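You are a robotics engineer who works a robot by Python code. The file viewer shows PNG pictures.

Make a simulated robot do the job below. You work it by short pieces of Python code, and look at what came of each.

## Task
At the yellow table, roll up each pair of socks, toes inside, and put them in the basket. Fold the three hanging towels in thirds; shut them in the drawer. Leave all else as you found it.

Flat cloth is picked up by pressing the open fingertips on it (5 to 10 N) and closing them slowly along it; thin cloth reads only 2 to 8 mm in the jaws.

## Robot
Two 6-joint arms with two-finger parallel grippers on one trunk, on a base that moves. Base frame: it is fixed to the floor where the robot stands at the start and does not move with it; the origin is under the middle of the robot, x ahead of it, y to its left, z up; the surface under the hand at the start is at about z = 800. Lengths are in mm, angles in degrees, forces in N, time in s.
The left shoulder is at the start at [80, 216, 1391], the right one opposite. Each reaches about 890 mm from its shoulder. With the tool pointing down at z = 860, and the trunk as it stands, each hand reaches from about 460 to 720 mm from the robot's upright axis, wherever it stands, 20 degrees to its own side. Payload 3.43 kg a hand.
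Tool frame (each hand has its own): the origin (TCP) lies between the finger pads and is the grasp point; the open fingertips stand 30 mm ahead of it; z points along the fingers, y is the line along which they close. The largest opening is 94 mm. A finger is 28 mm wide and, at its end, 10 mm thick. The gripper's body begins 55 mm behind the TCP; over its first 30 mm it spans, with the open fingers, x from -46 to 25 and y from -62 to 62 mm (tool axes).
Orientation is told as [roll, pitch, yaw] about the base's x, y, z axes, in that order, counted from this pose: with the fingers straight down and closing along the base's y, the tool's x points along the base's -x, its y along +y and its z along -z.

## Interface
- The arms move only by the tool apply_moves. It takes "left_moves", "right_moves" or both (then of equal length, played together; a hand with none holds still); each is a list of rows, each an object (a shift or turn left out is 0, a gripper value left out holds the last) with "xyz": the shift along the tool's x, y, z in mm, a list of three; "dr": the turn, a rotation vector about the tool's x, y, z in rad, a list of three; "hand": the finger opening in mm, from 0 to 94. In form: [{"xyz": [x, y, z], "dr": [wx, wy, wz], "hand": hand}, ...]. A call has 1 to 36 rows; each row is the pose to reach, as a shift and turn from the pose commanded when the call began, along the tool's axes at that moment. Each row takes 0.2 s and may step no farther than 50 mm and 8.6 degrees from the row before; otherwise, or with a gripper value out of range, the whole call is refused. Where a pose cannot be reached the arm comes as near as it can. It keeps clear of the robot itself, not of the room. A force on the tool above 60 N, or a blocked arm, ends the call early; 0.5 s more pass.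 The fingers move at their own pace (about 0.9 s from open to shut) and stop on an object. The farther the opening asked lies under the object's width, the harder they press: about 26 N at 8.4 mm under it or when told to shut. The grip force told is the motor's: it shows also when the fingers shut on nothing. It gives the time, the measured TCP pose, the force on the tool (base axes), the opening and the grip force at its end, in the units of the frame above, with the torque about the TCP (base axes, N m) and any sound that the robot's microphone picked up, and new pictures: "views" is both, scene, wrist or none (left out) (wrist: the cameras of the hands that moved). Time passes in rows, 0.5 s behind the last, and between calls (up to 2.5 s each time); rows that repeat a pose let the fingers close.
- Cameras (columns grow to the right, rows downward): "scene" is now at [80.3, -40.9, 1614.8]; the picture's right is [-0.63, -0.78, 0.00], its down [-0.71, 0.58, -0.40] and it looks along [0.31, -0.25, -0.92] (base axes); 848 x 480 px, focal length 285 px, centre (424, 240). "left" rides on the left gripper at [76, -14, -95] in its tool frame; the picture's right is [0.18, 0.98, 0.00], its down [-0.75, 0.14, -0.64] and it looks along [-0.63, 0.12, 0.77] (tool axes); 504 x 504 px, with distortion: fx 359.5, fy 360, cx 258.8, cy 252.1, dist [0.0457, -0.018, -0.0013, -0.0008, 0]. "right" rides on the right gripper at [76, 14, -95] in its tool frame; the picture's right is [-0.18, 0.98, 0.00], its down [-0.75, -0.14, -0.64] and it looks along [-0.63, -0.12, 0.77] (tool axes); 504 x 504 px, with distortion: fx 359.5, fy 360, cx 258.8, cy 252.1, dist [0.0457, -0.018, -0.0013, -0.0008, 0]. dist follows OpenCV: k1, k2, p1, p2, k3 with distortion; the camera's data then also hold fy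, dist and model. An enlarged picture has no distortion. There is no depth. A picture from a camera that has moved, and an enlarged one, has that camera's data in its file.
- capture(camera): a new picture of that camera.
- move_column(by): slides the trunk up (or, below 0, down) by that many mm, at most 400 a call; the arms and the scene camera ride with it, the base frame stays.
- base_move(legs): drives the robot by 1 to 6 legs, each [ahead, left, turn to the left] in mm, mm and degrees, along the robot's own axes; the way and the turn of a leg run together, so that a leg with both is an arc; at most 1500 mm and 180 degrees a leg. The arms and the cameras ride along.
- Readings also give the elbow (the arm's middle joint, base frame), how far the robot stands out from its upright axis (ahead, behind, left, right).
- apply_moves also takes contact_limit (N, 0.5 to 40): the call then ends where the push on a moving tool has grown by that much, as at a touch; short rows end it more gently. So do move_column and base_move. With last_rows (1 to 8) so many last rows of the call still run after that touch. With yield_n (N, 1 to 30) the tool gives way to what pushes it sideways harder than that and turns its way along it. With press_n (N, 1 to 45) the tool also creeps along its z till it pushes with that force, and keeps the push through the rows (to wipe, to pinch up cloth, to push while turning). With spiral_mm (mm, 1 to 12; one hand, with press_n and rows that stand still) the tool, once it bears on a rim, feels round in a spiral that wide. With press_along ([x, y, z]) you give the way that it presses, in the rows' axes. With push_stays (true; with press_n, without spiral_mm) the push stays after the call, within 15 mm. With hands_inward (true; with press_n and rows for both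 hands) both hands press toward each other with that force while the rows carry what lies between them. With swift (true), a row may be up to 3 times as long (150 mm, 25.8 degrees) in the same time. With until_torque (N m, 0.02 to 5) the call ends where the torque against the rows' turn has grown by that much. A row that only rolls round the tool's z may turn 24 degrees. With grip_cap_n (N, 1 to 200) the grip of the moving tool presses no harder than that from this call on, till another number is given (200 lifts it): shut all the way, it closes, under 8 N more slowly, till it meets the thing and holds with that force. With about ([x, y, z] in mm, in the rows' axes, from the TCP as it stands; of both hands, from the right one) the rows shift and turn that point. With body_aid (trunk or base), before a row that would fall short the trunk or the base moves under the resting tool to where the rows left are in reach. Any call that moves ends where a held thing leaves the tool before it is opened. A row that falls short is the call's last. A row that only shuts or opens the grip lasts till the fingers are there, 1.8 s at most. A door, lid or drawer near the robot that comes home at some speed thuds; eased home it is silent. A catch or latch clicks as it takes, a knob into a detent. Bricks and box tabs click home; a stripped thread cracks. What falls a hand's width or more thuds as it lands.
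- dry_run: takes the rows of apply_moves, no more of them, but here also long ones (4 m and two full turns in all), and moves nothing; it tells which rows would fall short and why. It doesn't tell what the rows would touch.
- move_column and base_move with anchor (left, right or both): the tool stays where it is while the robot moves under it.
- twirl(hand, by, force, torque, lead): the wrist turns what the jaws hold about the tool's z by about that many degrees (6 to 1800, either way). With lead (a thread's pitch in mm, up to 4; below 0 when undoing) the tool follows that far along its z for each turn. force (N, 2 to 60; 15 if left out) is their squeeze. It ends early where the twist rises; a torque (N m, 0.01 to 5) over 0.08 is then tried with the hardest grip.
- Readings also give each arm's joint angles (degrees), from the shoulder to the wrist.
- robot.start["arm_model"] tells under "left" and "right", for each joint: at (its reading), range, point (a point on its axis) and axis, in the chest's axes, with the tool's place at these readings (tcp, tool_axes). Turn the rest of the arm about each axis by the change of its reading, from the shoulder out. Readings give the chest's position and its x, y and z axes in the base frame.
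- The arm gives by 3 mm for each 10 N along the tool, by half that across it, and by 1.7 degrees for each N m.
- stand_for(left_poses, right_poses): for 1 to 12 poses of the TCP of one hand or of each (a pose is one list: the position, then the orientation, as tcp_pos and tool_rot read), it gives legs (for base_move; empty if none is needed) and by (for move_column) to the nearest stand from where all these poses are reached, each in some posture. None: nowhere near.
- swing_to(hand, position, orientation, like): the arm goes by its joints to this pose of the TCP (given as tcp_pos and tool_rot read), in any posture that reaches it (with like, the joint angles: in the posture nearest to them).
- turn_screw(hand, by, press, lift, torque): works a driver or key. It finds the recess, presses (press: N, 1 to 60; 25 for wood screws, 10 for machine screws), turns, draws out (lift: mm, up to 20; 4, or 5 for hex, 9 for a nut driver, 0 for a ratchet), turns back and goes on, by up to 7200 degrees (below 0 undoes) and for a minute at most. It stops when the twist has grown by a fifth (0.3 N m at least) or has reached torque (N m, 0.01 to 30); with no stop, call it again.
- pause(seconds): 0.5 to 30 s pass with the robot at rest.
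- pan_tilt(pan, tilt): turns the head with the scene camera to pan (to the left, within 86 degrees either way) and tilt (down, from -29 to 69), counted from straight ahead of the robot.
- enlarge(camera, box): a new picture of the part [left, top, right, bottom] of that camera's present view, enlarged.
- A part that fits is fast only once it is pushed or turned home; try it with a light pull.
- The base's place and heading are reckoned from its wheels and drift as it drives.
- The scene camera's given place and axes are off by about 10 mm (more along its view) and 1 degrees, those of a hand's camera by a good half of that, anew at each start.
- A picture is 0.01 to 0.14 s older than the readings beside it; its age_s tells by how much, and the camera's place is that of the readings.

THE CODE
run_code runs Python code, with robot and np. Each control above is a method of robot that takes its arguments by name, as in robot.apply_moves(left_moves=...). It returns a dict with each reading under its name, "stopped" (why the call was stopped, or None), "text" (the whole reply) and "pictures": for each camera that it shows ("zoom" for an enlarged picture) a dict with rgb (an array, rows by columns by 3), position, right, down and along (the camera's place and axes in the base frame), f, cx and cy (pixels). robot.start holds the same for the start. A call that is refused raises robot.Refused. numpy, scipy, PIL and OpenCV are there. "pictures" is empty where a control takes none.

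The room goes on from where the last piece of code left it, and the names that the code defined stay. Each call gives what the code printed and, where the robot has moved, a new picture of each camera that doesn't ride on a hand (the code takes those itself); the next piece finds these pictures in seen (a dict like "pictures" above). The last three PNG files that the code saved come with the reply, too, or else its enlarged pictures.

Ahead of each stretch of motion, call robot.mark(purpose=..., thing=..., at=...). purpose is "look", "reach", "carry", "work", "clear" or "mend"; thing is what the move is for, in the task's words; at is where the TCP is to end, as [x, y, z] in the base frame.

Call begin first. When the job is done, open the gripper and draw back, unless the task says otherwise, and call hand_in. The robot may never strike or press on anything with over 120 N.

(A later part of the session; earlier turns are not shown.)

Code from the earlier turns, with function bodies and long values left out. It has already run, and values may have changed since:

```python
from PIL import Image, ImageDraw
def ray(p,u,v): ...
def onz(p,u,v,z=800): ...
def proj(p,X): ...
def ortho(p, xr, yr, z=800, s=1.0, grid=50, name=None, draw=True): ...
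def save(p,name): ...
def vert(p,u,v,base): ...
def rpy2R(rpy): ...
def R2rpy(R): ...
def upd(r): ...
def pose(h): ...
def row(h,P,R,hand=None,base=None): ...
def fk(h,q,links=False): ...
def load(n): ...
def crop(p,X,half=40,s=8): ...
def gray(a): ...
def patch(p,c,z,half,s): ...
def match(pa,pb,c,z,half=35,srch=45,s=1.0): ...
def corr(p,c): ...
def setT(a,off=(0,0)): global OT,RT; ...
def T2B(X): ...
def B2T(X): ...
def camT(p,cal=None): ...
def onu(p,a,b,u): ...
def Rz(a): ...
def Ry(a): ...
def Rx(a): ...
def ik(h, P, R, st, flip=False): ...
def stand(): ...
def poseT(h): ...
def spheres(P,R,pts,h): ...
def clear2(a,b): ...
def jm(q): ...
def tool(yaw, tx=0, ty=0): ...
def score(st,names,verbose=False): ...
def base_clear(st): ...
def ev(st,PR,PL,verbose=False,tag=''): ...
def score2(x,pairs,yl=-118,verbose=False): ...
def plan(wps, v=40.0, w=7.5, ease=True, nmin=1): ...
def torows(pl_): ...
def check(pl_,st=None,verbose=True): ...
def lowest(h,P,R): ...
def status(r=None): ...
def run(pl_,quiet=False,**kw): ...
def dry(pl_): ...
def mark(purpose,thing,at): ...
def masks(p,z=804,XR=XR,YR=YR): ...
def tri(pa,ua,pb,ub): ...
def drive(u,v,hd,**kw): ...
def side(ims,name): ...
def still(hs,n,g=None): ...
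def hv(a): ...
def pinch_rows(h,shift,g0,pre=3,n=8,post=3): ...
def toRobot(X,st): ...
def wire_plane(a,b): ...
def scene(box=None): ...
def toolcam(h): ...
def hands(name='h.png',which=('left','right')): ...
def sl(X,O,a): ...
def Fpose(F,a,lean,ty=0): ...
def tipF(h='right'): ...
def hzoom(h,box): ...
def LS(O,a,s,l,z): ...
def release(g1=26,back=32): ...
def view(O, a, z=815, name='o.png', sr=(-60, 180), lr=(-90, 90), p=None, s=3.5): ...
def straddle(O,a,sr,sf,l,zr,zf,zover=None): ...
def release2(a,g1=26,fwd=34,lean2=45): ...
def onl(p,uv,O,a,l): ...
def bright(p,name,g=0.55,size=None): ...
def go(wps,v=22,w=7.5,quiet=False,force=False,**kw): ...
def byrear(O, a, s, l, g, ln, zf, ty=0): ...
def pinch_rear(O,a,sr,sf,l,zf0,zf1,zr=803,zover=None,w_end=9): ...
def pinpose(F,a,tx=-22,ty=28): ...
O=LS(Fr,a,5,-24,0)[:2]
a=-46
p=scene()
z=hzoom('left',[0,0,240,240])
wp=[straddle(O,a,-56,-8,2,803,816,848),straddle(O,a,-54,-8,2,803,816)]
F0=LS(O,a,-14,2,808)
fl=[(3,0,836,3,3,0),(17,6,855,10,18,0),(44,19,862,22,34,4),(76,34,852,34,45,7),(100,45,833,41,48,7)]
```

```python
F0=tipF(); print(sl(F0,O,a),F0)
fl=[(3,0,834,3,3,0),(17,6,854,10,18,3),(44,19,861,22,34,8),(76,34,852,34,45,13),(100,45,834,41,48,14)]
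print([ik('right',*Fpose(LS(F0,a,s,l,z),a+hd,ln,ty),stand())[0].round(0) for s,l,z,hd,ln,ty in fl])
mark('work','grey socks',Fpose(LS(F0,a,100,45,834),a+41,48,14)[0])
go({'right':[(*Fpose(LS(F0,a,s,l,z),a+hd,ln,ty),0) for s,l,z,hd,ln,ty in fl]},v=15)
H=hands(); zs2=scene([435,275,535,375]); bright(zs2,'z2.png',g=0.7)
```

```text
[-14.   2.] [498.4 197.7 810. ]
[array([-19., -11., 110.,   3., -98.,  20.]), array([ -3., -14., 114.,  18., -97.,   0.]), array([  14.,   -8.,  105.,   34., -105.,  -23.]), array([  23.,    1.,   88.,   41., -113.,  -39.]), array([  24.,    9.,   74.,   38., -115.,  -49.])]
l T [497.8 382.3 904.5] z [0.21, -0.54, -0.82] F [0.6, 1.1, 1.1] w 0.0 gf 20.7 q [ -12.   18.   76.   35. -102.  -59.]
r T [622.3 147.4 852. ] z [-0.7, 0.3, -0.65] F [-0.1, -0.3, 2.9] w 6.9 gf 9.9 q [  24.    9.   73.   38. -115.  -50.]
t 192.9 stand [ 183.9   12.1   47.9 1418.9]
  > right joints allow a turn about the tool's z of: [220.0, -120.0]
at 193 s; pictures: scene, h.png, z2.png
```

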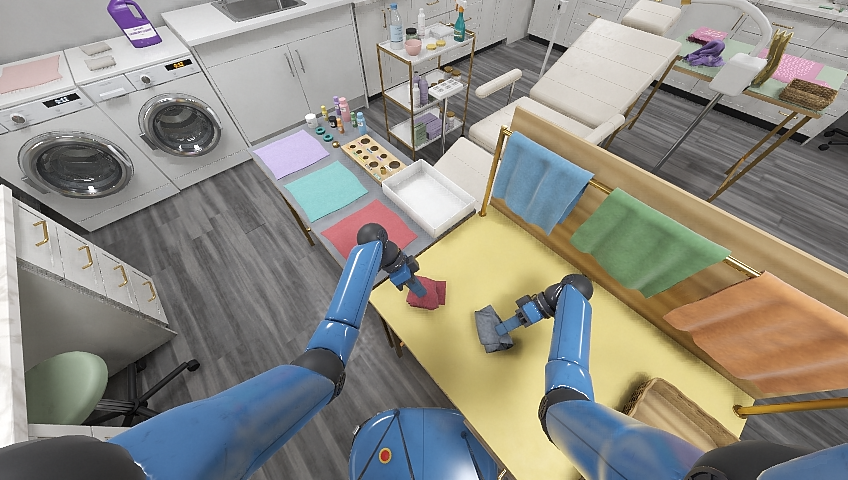

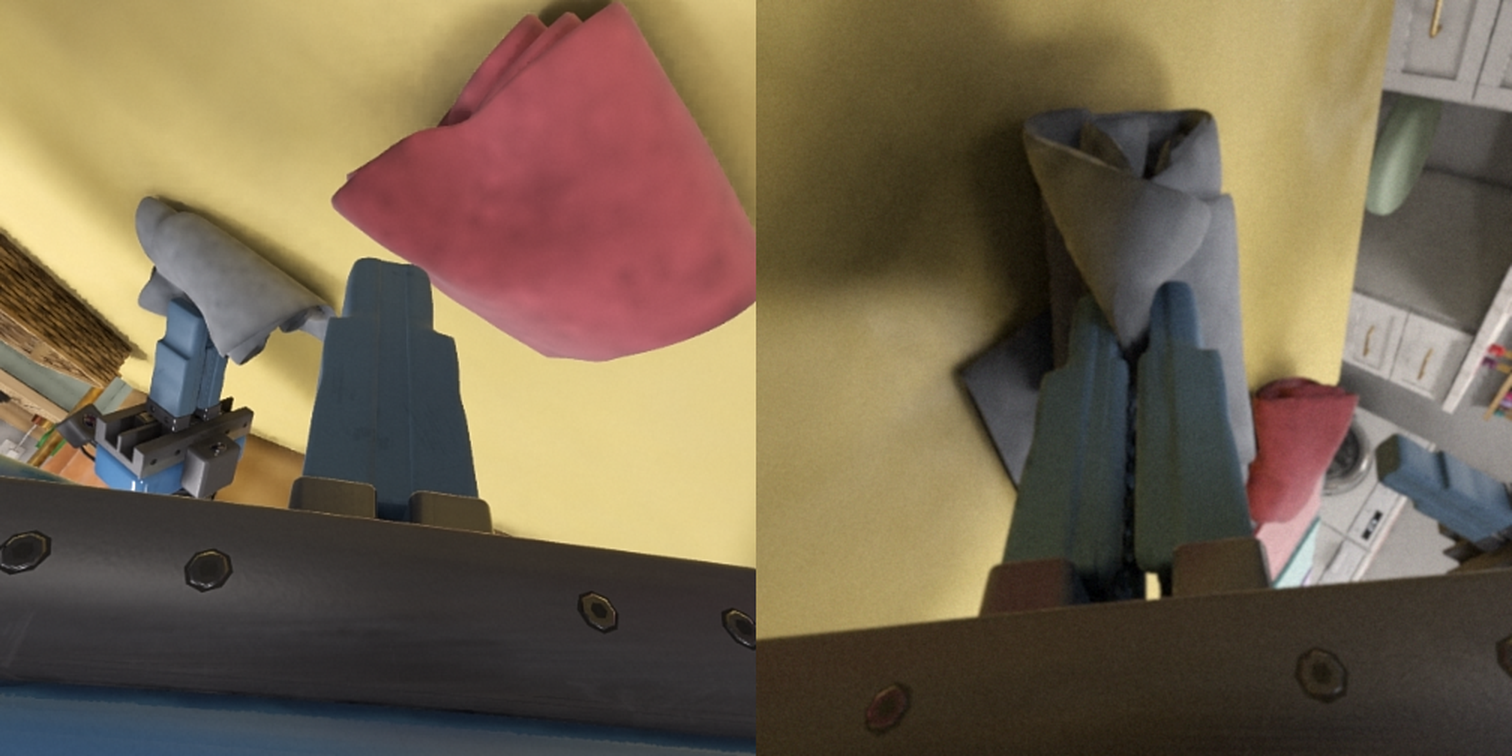

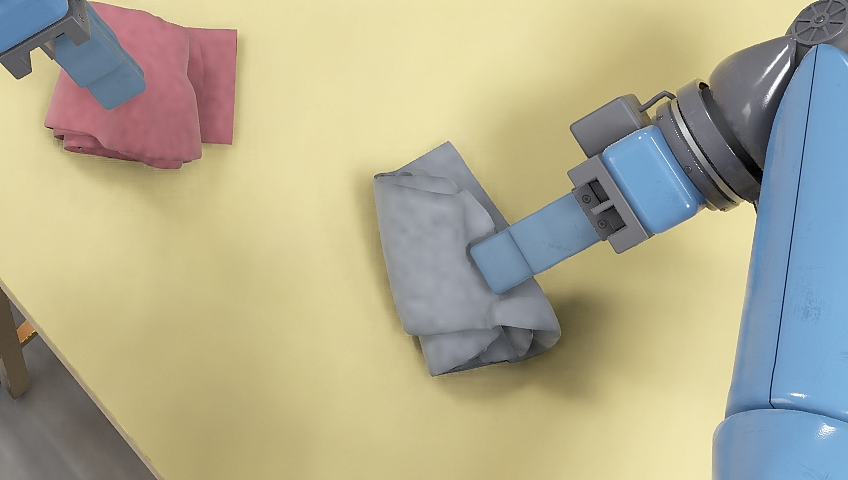

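```python
O=tipF()[:2].copy(); a=-7; print(tipF())
mark('clear','grey socks',LS(O,a,-20,0,890))
L=[byrear(O,a,-1,0,g,ln,zf,ty) for g,ln,zf,ty in((0+8,46,818,13),(17,41,817,12),(27,34,817,11),(37,27,817,10),(46,22,818,9),(46,22,818,9))]
L[0]=(L[0][0],L[0][1],0)
check({'right':L})
run({'right':L},quiet=True)
go({'right':[(*Fpose(LS(O,a,20,0,858),a,14,9),54),(*Fpose(LS(O,a,-20,-12,866),a-6,0,10),90)]},v=20)
H=hands(which=('right',)); view(O,a,z=822,sr=(-110,90),lr=(-110,110))
```

```text
[601.4 156.4 832.5]
right rows 6 joint margins [ 83.  66.  52. 127.   1. 123.] slack 98 elbow low 1001 body low 837
arm-arm 209
l T [497.7 382.3 904.6] z [0.21, -0.54, -0.82] F [0.7, 1.1, 1.2] w 0.0 gf 20.0 q [ -12.   18.   76.   35. -102.  -59.]
r T [578.5 141.3 895.2] z [0.04, 0.17, -0.98] F [1.5, -0.2, 0.5] w 90.3 gf 0.2 q [  2. -17. 120.   5. -94. -30.]
t 196.1 stand [ 183.7   11.9   47.9 1418.9]
  > right joints allow a turn about the tool's z of: [200.0, -140.0]
at 196 s; pictures: scene, h.png, o.png
```

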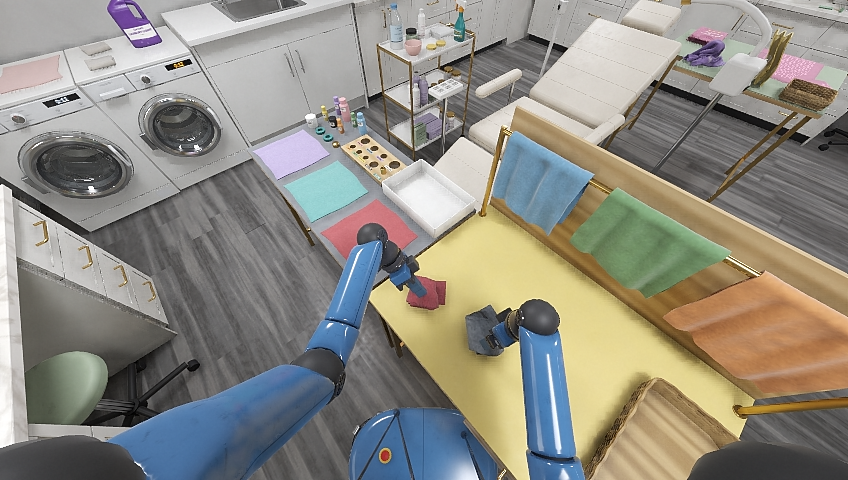

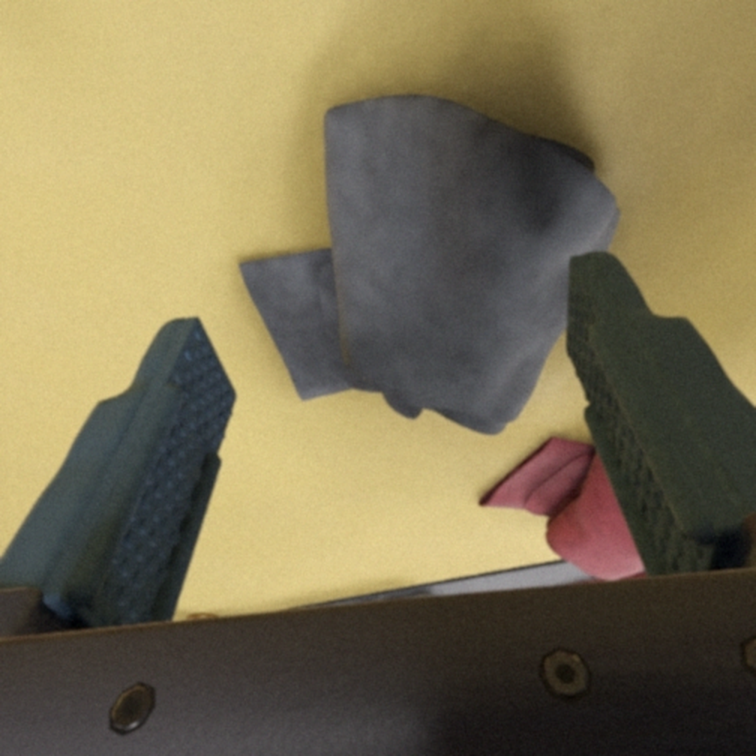

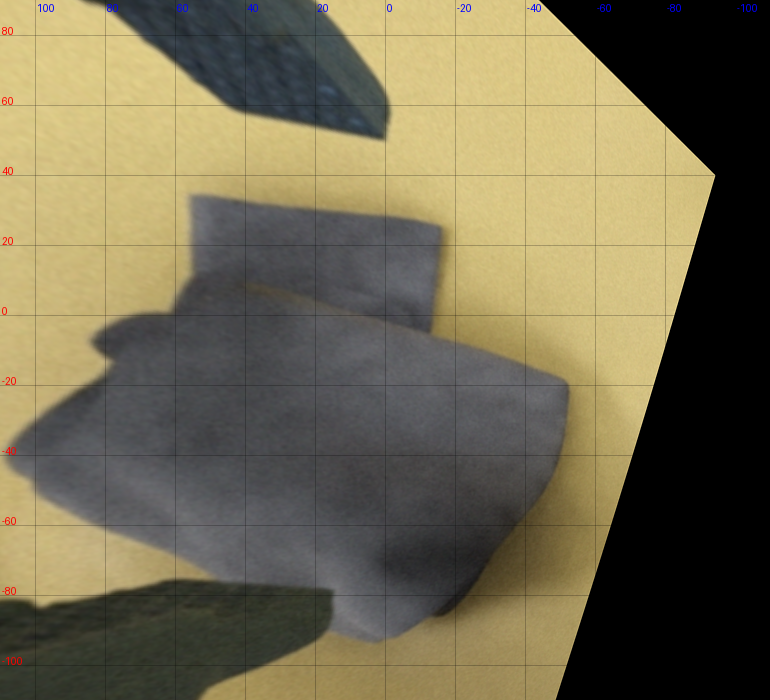

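```python
zs2=scene([445,290,525,370]); bright(zs2,'z2.png',g=0.7)
zl=hzoom('left',[60,70,230,240]); bright(zl,'z.png',g=0.7,size=(900,900))
zr=hzoom('right',[140,40,440,340]); bright(zr,'z3.png',g=0.55,size=(900,900))
```

```text
at 196 s; pictures: z2.png, z.png, z3.png
```

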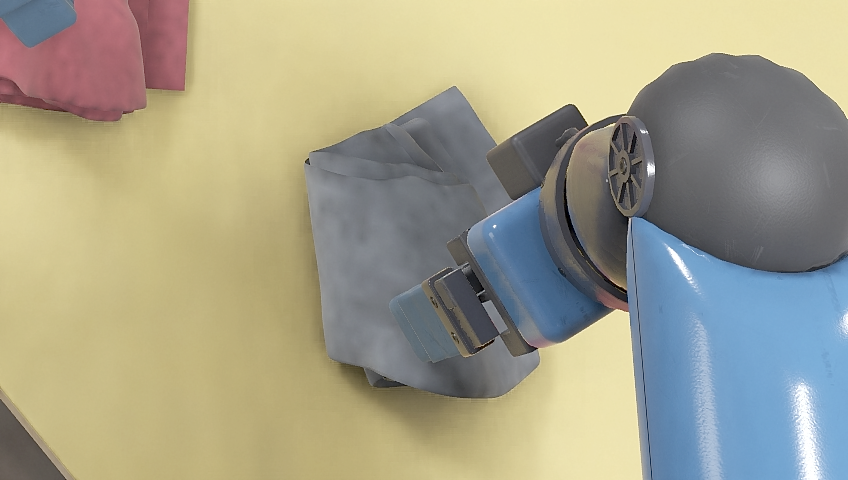

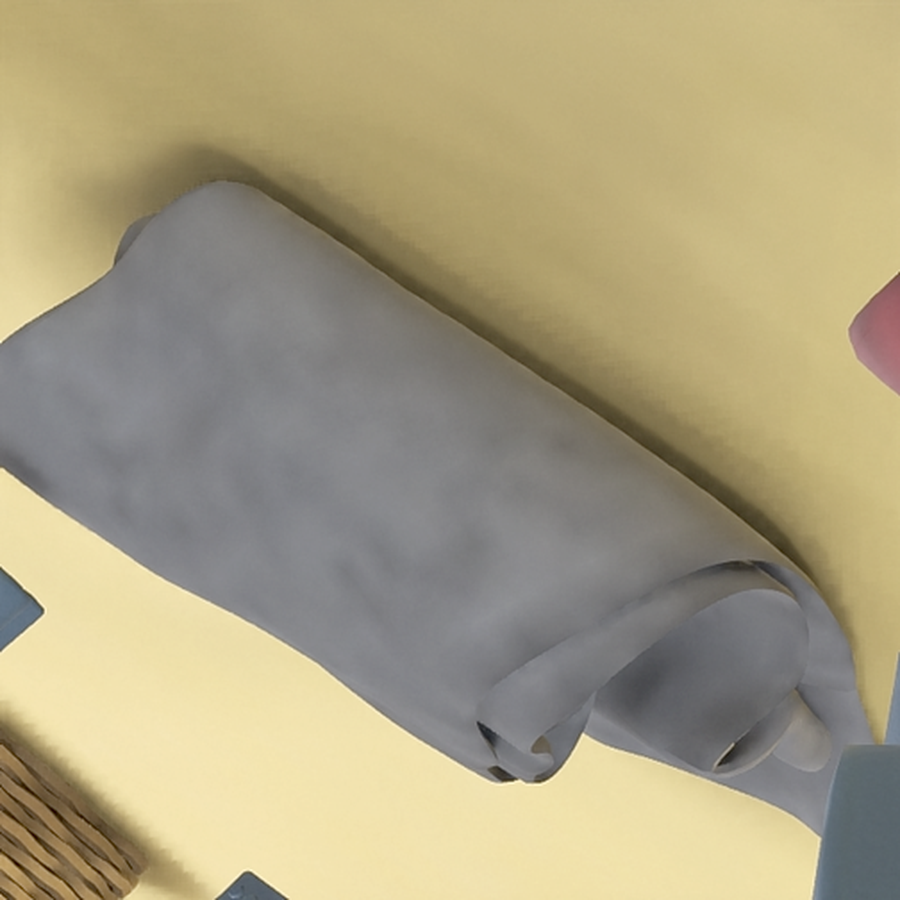

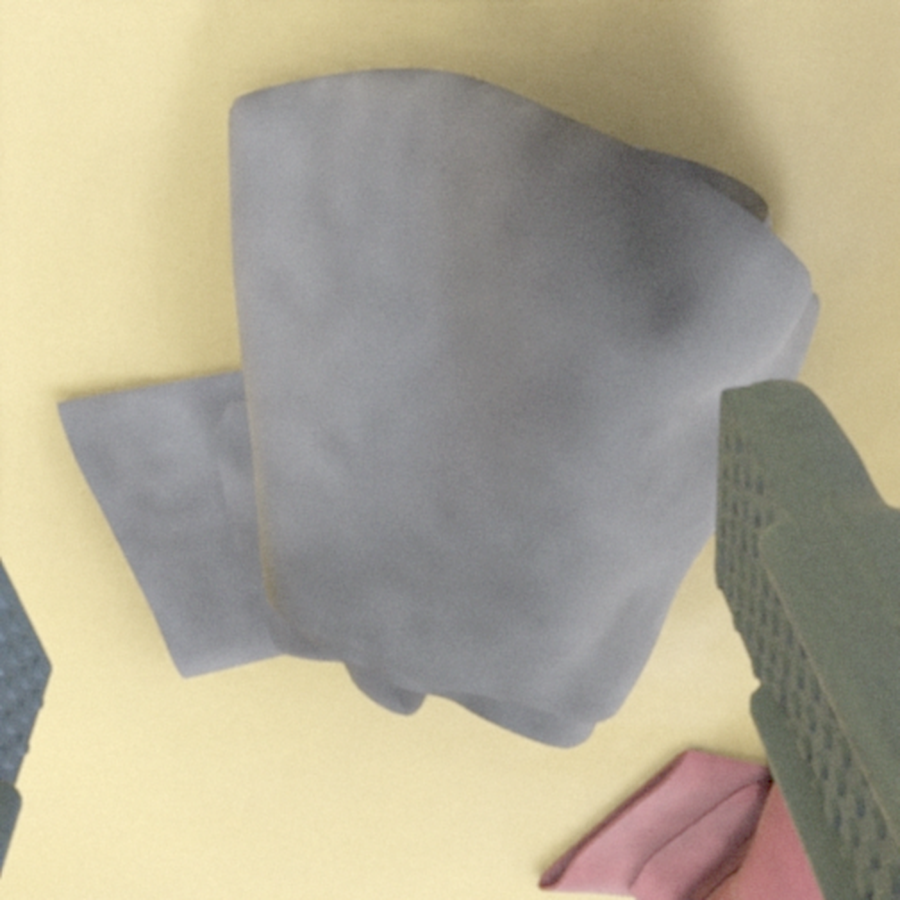

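```python
print('cuff R',onz(zr,58,403,803),'cuff L',onz(zr,185,678,803),onz(zs2,457,87,803))
print('rear L',tri(zs2,(306,160),zl,(760,565)), tri(zs2,(306,160),zr,(570,746)))
print('rear R',tri(zs2,(330,360),zl,(215,182)), tri(zs2,(330,360),zr,(808,272)))
print('front R',tri(zs2,(540,355),zr,(232,103)))
print('front L',tri(zl,(490,780),zr,(272,610)),tri(zs2,(470,185),zr,(272,610)))
Og=np.array([570.,178.]); ag=-22
side([view(Og,ag,z=815,sr=(-80,100),lr=(-100,100),p=zs2,name=None,s=3.5),view(Og,ag,z=830,sr=(-80,100),lr=(-100,100),p=H['right'],name=None,s=3.5)],'o.png')
zs3=scene([395,262,465,322]); bright(zs3,'z2.png',g=0.7)
Or=np.array([510.,395.]); ar=-44
Hl=hands(which=('left',),name='hl.png')
side([view(Or,ar,z=803,sr=(-80,100),lr=(-100,100),p=zs3,name=None,s=3.5),view(Or,ar,z=825,sr=(-80,100),lr=(-100,100),p=zs3,name=None,s=3.5)],'o2.png')
bright(zs3,'z2.png',g=0.7); Image.open('o.png').save('o.png')
```

```text
cuff R [681.7 233.6 803. ] cuff L [834.  702.4 803. ] [657.6 221.5 803. ]
rear L (array([606.4, 293.3, 809.6]), np.float64(114.09518518383778)) (array([525.9, 224.3, 946.5]), np.float64(7.118155610518996))
rear R (array([527.5, 178.9, 799. ]), np.float64(32.82771317218941)) (array([479.2, 161.5, 896.5]), np.float64(14.178037174171326))
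front R (array([557.1, 107. , 868.3]), np.float64(9.658426436352096))
front L (array([617.6, 304.3, 896.4]), np.float64(26.37931850298258)) (array([574.2, 172.9, 927. ]), np.float64(2.7239584576585636))
at 196 s; pictures: o2.png, z2.png, o.png
```

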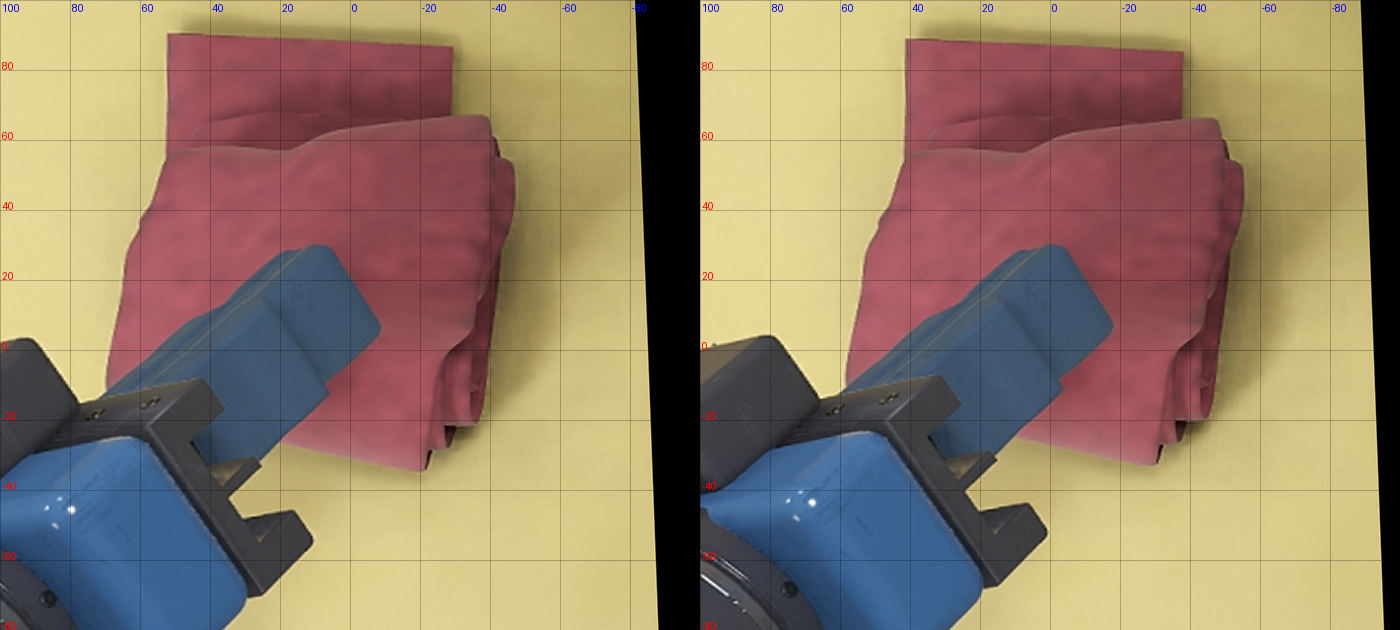

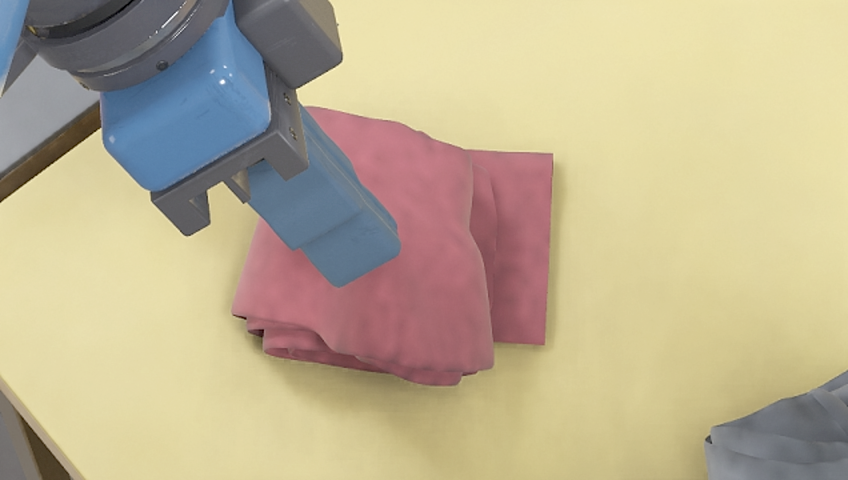

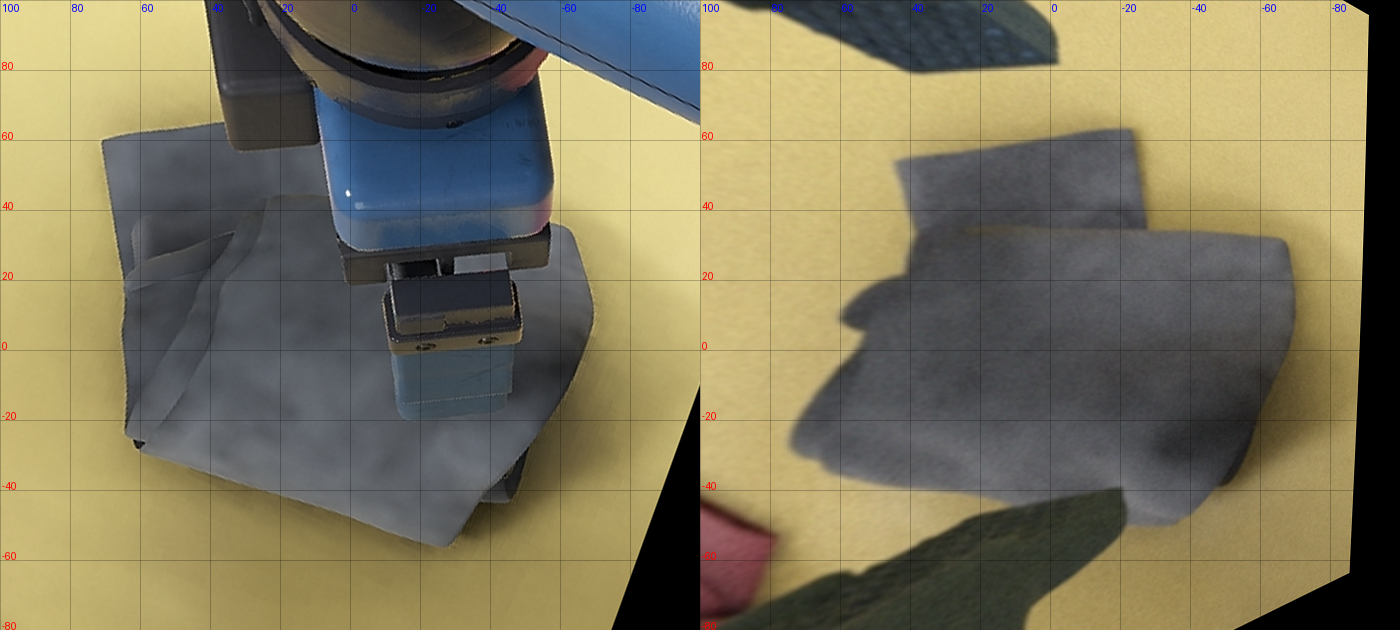

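```python
ag=-27; Og=LS(np.array([570.,178.]),-22,1,6,0)[:2]
ar=-47; Or=LS(np.array([510.,395.]),-44,21,13,0)[:2]
mark('reach','rolled socks, both pairs',LS(Og,ag,0,0,836))
PL,RL=poseT('left')
wl=[(*Fpose(LS(Or,ar,-8,0,878),ar-35,-10,14),50),(*Fpose(LS(Or,ar,0,0,858),ar,0,4),94)]
wr=[(*Fpose(LS(Og,ag,6,-8,868),ag+5,0,7),94),(*Fpose(LS(Og,ag,0,0,860),ag,0,4),94)]
pl_=plan({'left':wl,'right':wr},v=25); check(pl_)
print(ik('left',*Fpose(LS(Or,ar,0,0,805),ar,0,4),stand())[0],ik('right',*Fpose(LS(Og,ag,0,0,805),ag,0,4),stand())[0])
go({'left':wl,'right':wr},v=25)
H=hands()
side([view(Or,ar,z=820,sr=(-80,90),lr=(-90,90),p=H['left'],name=None,s=3.5),view(Og,ag,z=820,sr=(-80,90),lr=(-90,90),p=H['right'],name=None,s=3.5)],'o.png')
```

```text
left rows 12 joint margins [ 79.  80.  60. 131.  15. 117.] slack 106 elbow low 1021 body low 918
right rows 12 joint margins [100.  50.  28. 159.  15. 144.] slack 245 elbow low 1000 body low 943
arm-arm 71
[-27.8  19.9  67.4  -1.6 -83.7  23. ] [ -7.3  -9.7 103.4   0.5 -89.8  -7.8]
l T [532.6 388.9 888. ] z [0.05, 0.05, -1.0] F [1.4, 0.6, 1.5] w 93.9 gf 0.1 q [-28.  19.  78.  -2. -94.  23.]
r T [572.5 181.9 889.6] z [0.03, 0.06, -1.0] F [-1.2, -0.1, 0.7] w 93.2 gf 0.1 q [  -8.   -9.  113.    0. -100.   -8.]
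t 199.2 stand [ 183.9   12.1   47.9 1418.9]
  > left joints allow a turn about the tool's z of: [190.0, -150.0]
  > right joints allow a turn about the tool's z of: [180.0, -160.0]
at 199 s; pictures: scene, h.png, o.png
```

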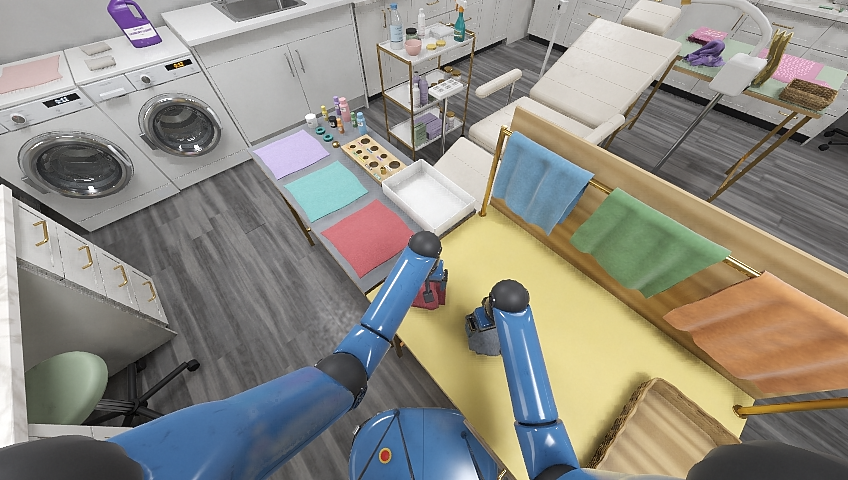

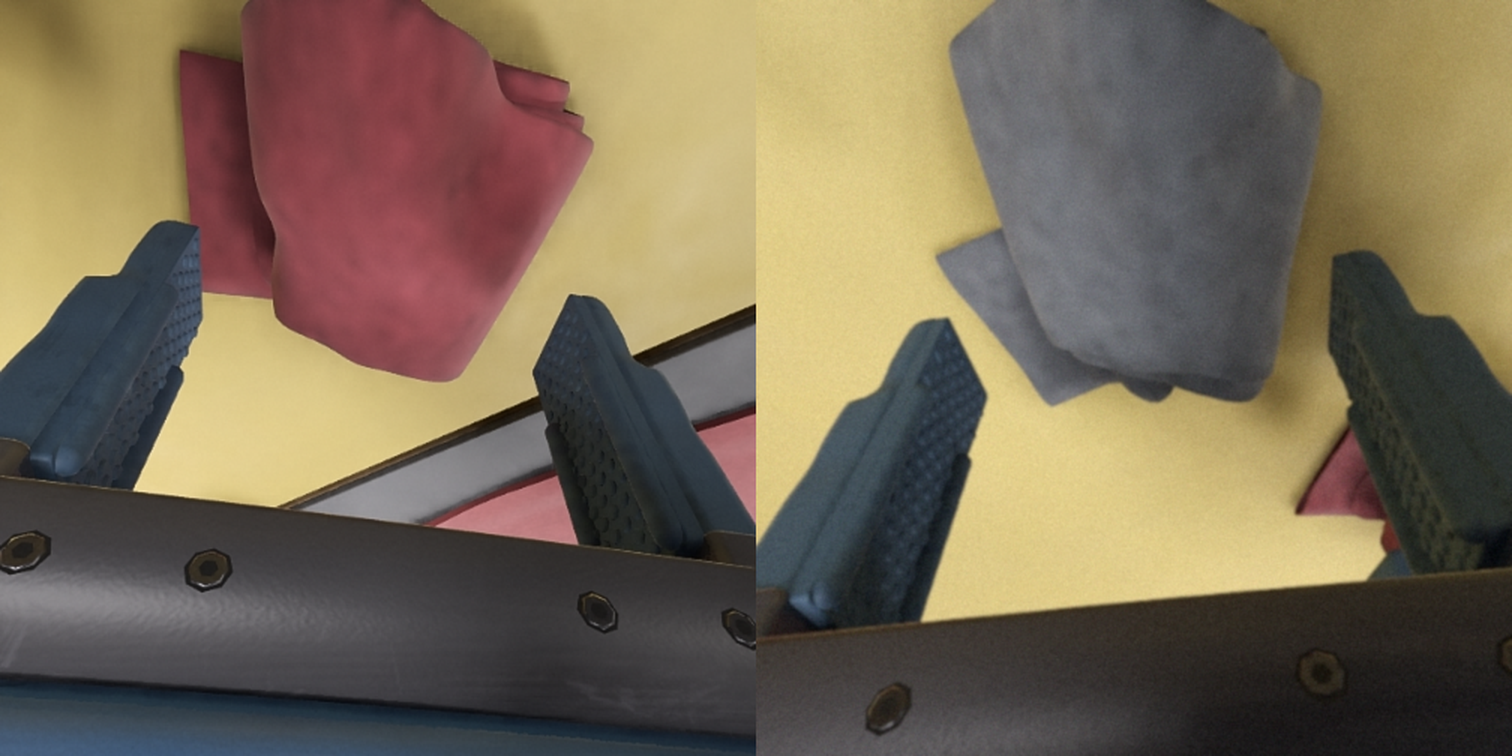

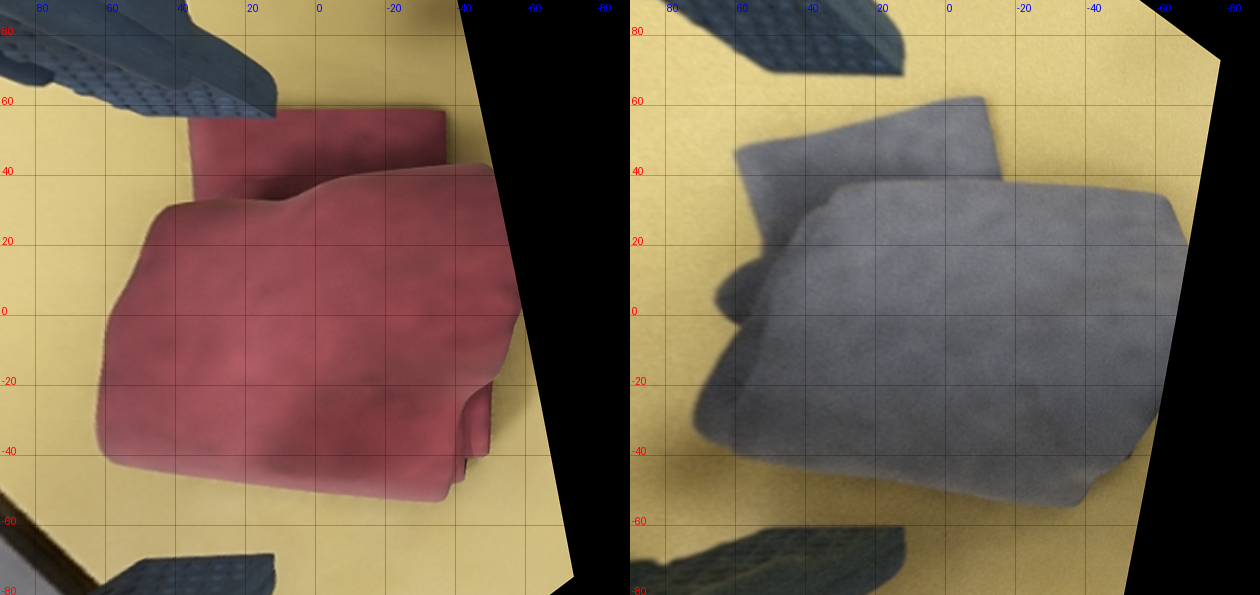

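```python
def st2(O,a,sr,sf,l,zr,zf,ty=0):
    g=sf-sr; ln=np.degrees(np.arcsin(np.clip((zr-zf)/(g+10),-.5,.5)))
    return (*Fpose(LS(O,a,(sr+sf)/2,l,(zr+zf)/2),a,ln,ty),g)
go({'left':[st2(Or,ar,-51,43,0,832,834,1),st2(Or,ar,-53,41,0,804,807)],'right':[st2(Og,ag,-49,45,3,832,834,1),st2(Og,ag,-53,41,3,804,807)]},v=20,quiet=True)
seq=[(-45,41),(-36,40),(-27,39),(-18,38),(-10,37),(-3,36),(-3,36),(-3,36)]
run({'left':[st2(Or,ar,sr,sf,0,804,807) for sr,sf in seq],'right':[st2(Og,ag,sr,sf,3,804,807) for sr,sf in seq]})
H=hands(); zs2=scene([400,262,530,372]); bright(zs2,'z2.png',g=0.7)
```

```text
l T [543.3 378.9 835.6] z [0.05, -0.04, -1.0] F [-0.3, 0.0, 3.2] w 38.1 gf 1.9 q [-27.  22.  64.   3. -84.  22.]
r T [587.2 179.  835.7] z [0.05, -0.03, -1.0] F [0.2, 2.4, 0.9] w 38.8 gf 1.5 q [ -7.  -7. 101.  -3. -94.  -8.]
t 202.3 stand [ 183.5   12.1   47.9 1418.9]
  > left_mean force: [-0.02, -0.13, 2.94]
  > right_mean force: [-0.05, 2.35, 1.42]
  > left joints allow a turn about the tool's z of: [190.0, -150.0]
  > right joints allow a turn about the tool's z of: [180.0, -160.0]
at 203 s; pictures: scene, h.png, z2.png
```

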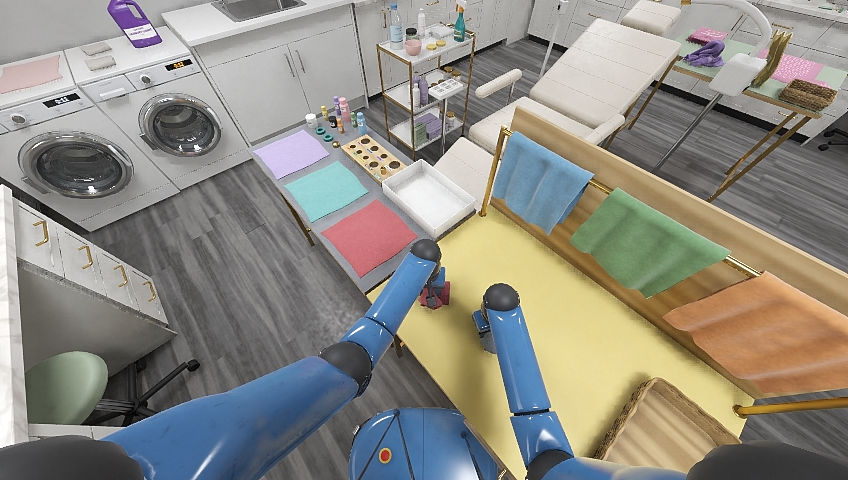

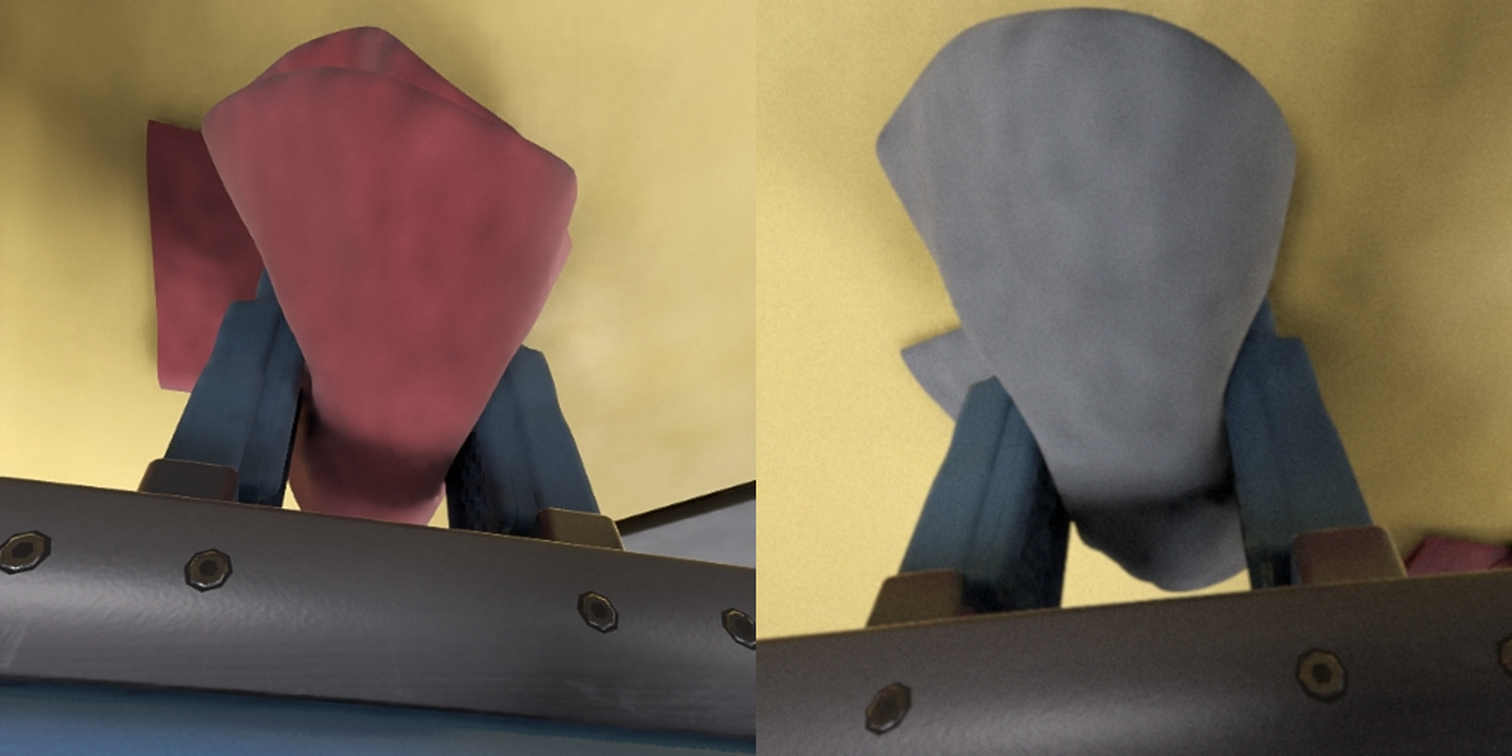

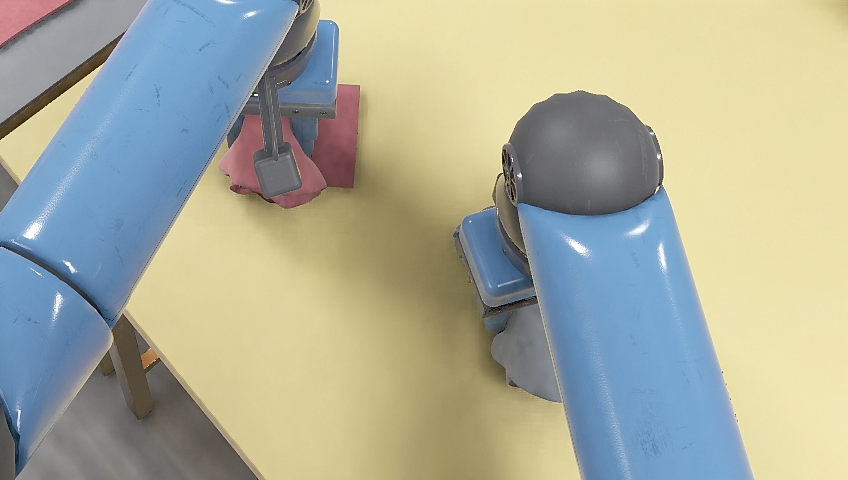

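```python
mark('carry','rolled socks to the basket',[560,-285,880])
PL,RL=poseT('left'); PR,RR=poseT('right')
run({'left':[(PL,RL,31)]*2+[(PL+[0,0,d],RL,31) for d in(10,30,55,80,95)],'right':[(PR,RR,31)]*2+[(PR+[0,0,d],RR,31) for d in(10,30,55,80,95)]})
H=hands(); zs2=scene([390,252,530,372]); bright(zs2,'z2.png',g=0.7)
for st in[(150,-150,0),(145,-190,0),(150,-170,-5)]: print(st,base_clear(st))
s0=stand()
for f in np.linspace(0,1,6):
    st=np.array(s0[:3])*(1-f)+np.array([140,-170,0])*f; print(st,int(base_clear(st)))
```

```text
STOPPED: stopped in row 4 (left hand): the held thing left the tool; the commanded pose is now the measured one
l T [543.4 378.9 846.2] z [0.05, -0.04, -1.0] F [0.6, 0.9, 0.8] w 29.3 gf 4.0 q [-27.  22.  66.   3. -87.  23.]
r T [587.3 179.  845.8] z [0.05, -0.03, -1.0] F [1.0, 1.1, -1.3] w 29.5 gf 2.4 q [ -7.  -7. 103.  -3. -96.  -8.]
t 203.8 stand [ 183.9   12.1   47.9 1418.8]
  > left joints allow a turn about the tool's z of: [190.0, -150.0]
  > right joints allow a turn about the tool's z of: [180.0, -160.0]
  > stopped in row 4 (left hand): the held thing left the tool; the commanded pose is now the measured one
(150, -150, 0) 13.27066375262271
(145, -190, 0) 5.3698634639856095
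(150, -170, -5) 15.190154986410164
[183.9  12.1  47.9] 89
[175.2 -24.4  38.3] 81
[166.4 -60.8  28.7] 52
[157.6 -97.2  19.2] 22
[ 148.8 -133.6    9.6] 10
[ 140. -170.    0.] 15
at 204 s; pictures: scene, h.png, z2.png
```

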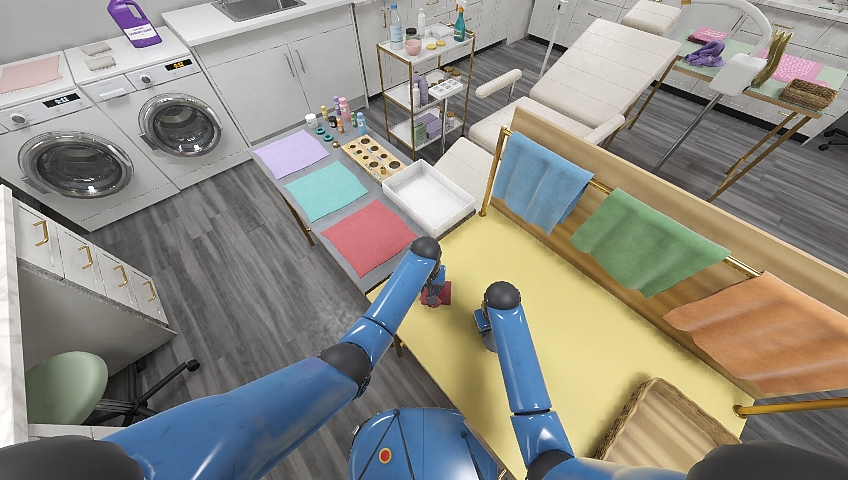

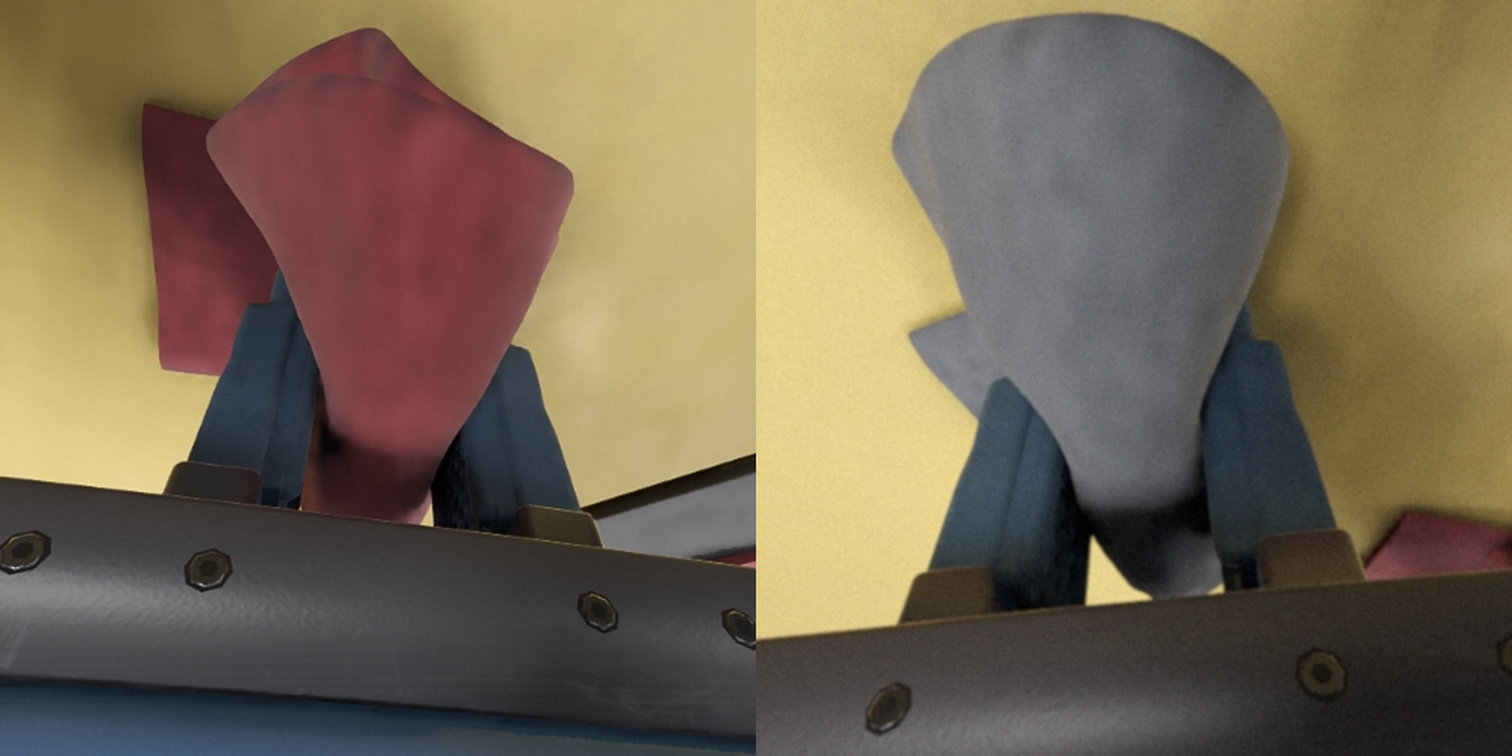

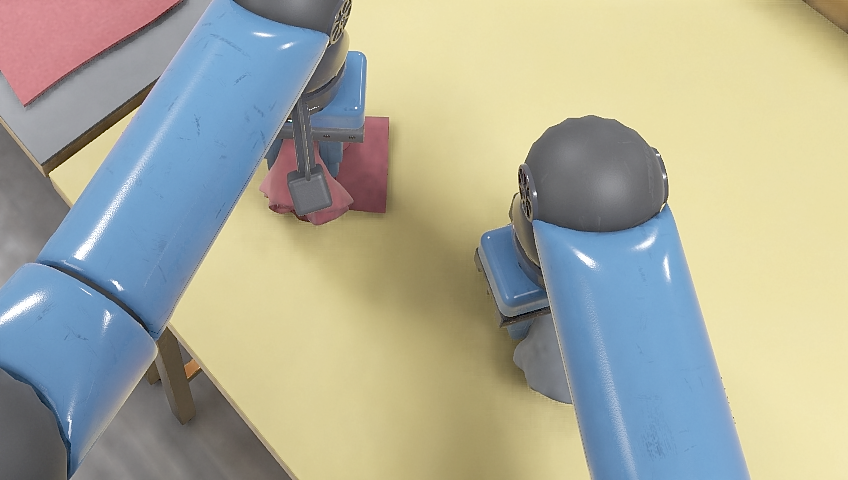

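```python
PL,RL=poseT('left'); PR,RR=poseT('right')
run({'left':[(PL+[0,0,d],RL,31) for d in(12,35,62,85,95)],'right':[(PR+[0,0,d],RR,31) for d in(12,35,62,85,95)]})
H=hands(); zs2=scene([390,242,530,372]); bright(zs2,'z2.png',g=0.7)
```

```text
l T [543.3 378.9 941. ] z [0.05, -0.04, -1.0] F [1.3, 1.3, -1.0] w 31.6 gf 1.9 q [ -27.   22.   83.    3. -104.   24.]
r T [587.5 178.8 940.7] z [0.05, -0.03, -1.0] F [-0.3, -0.2, -1.1] w 29.4 gf 1.3 q [  -7.   -5.  118.   -4. -113.   -9.]
t 205.4 stand [ 183.9   12.1   47.9 1418.9]
  > left joints allow a turn about the tool's z of: [190.0, -140.0]
  > right joints allow a turn about the tool's z of: [180.0, -160.0]
at 208 s; pictures: scene, h.png, z2.png
```

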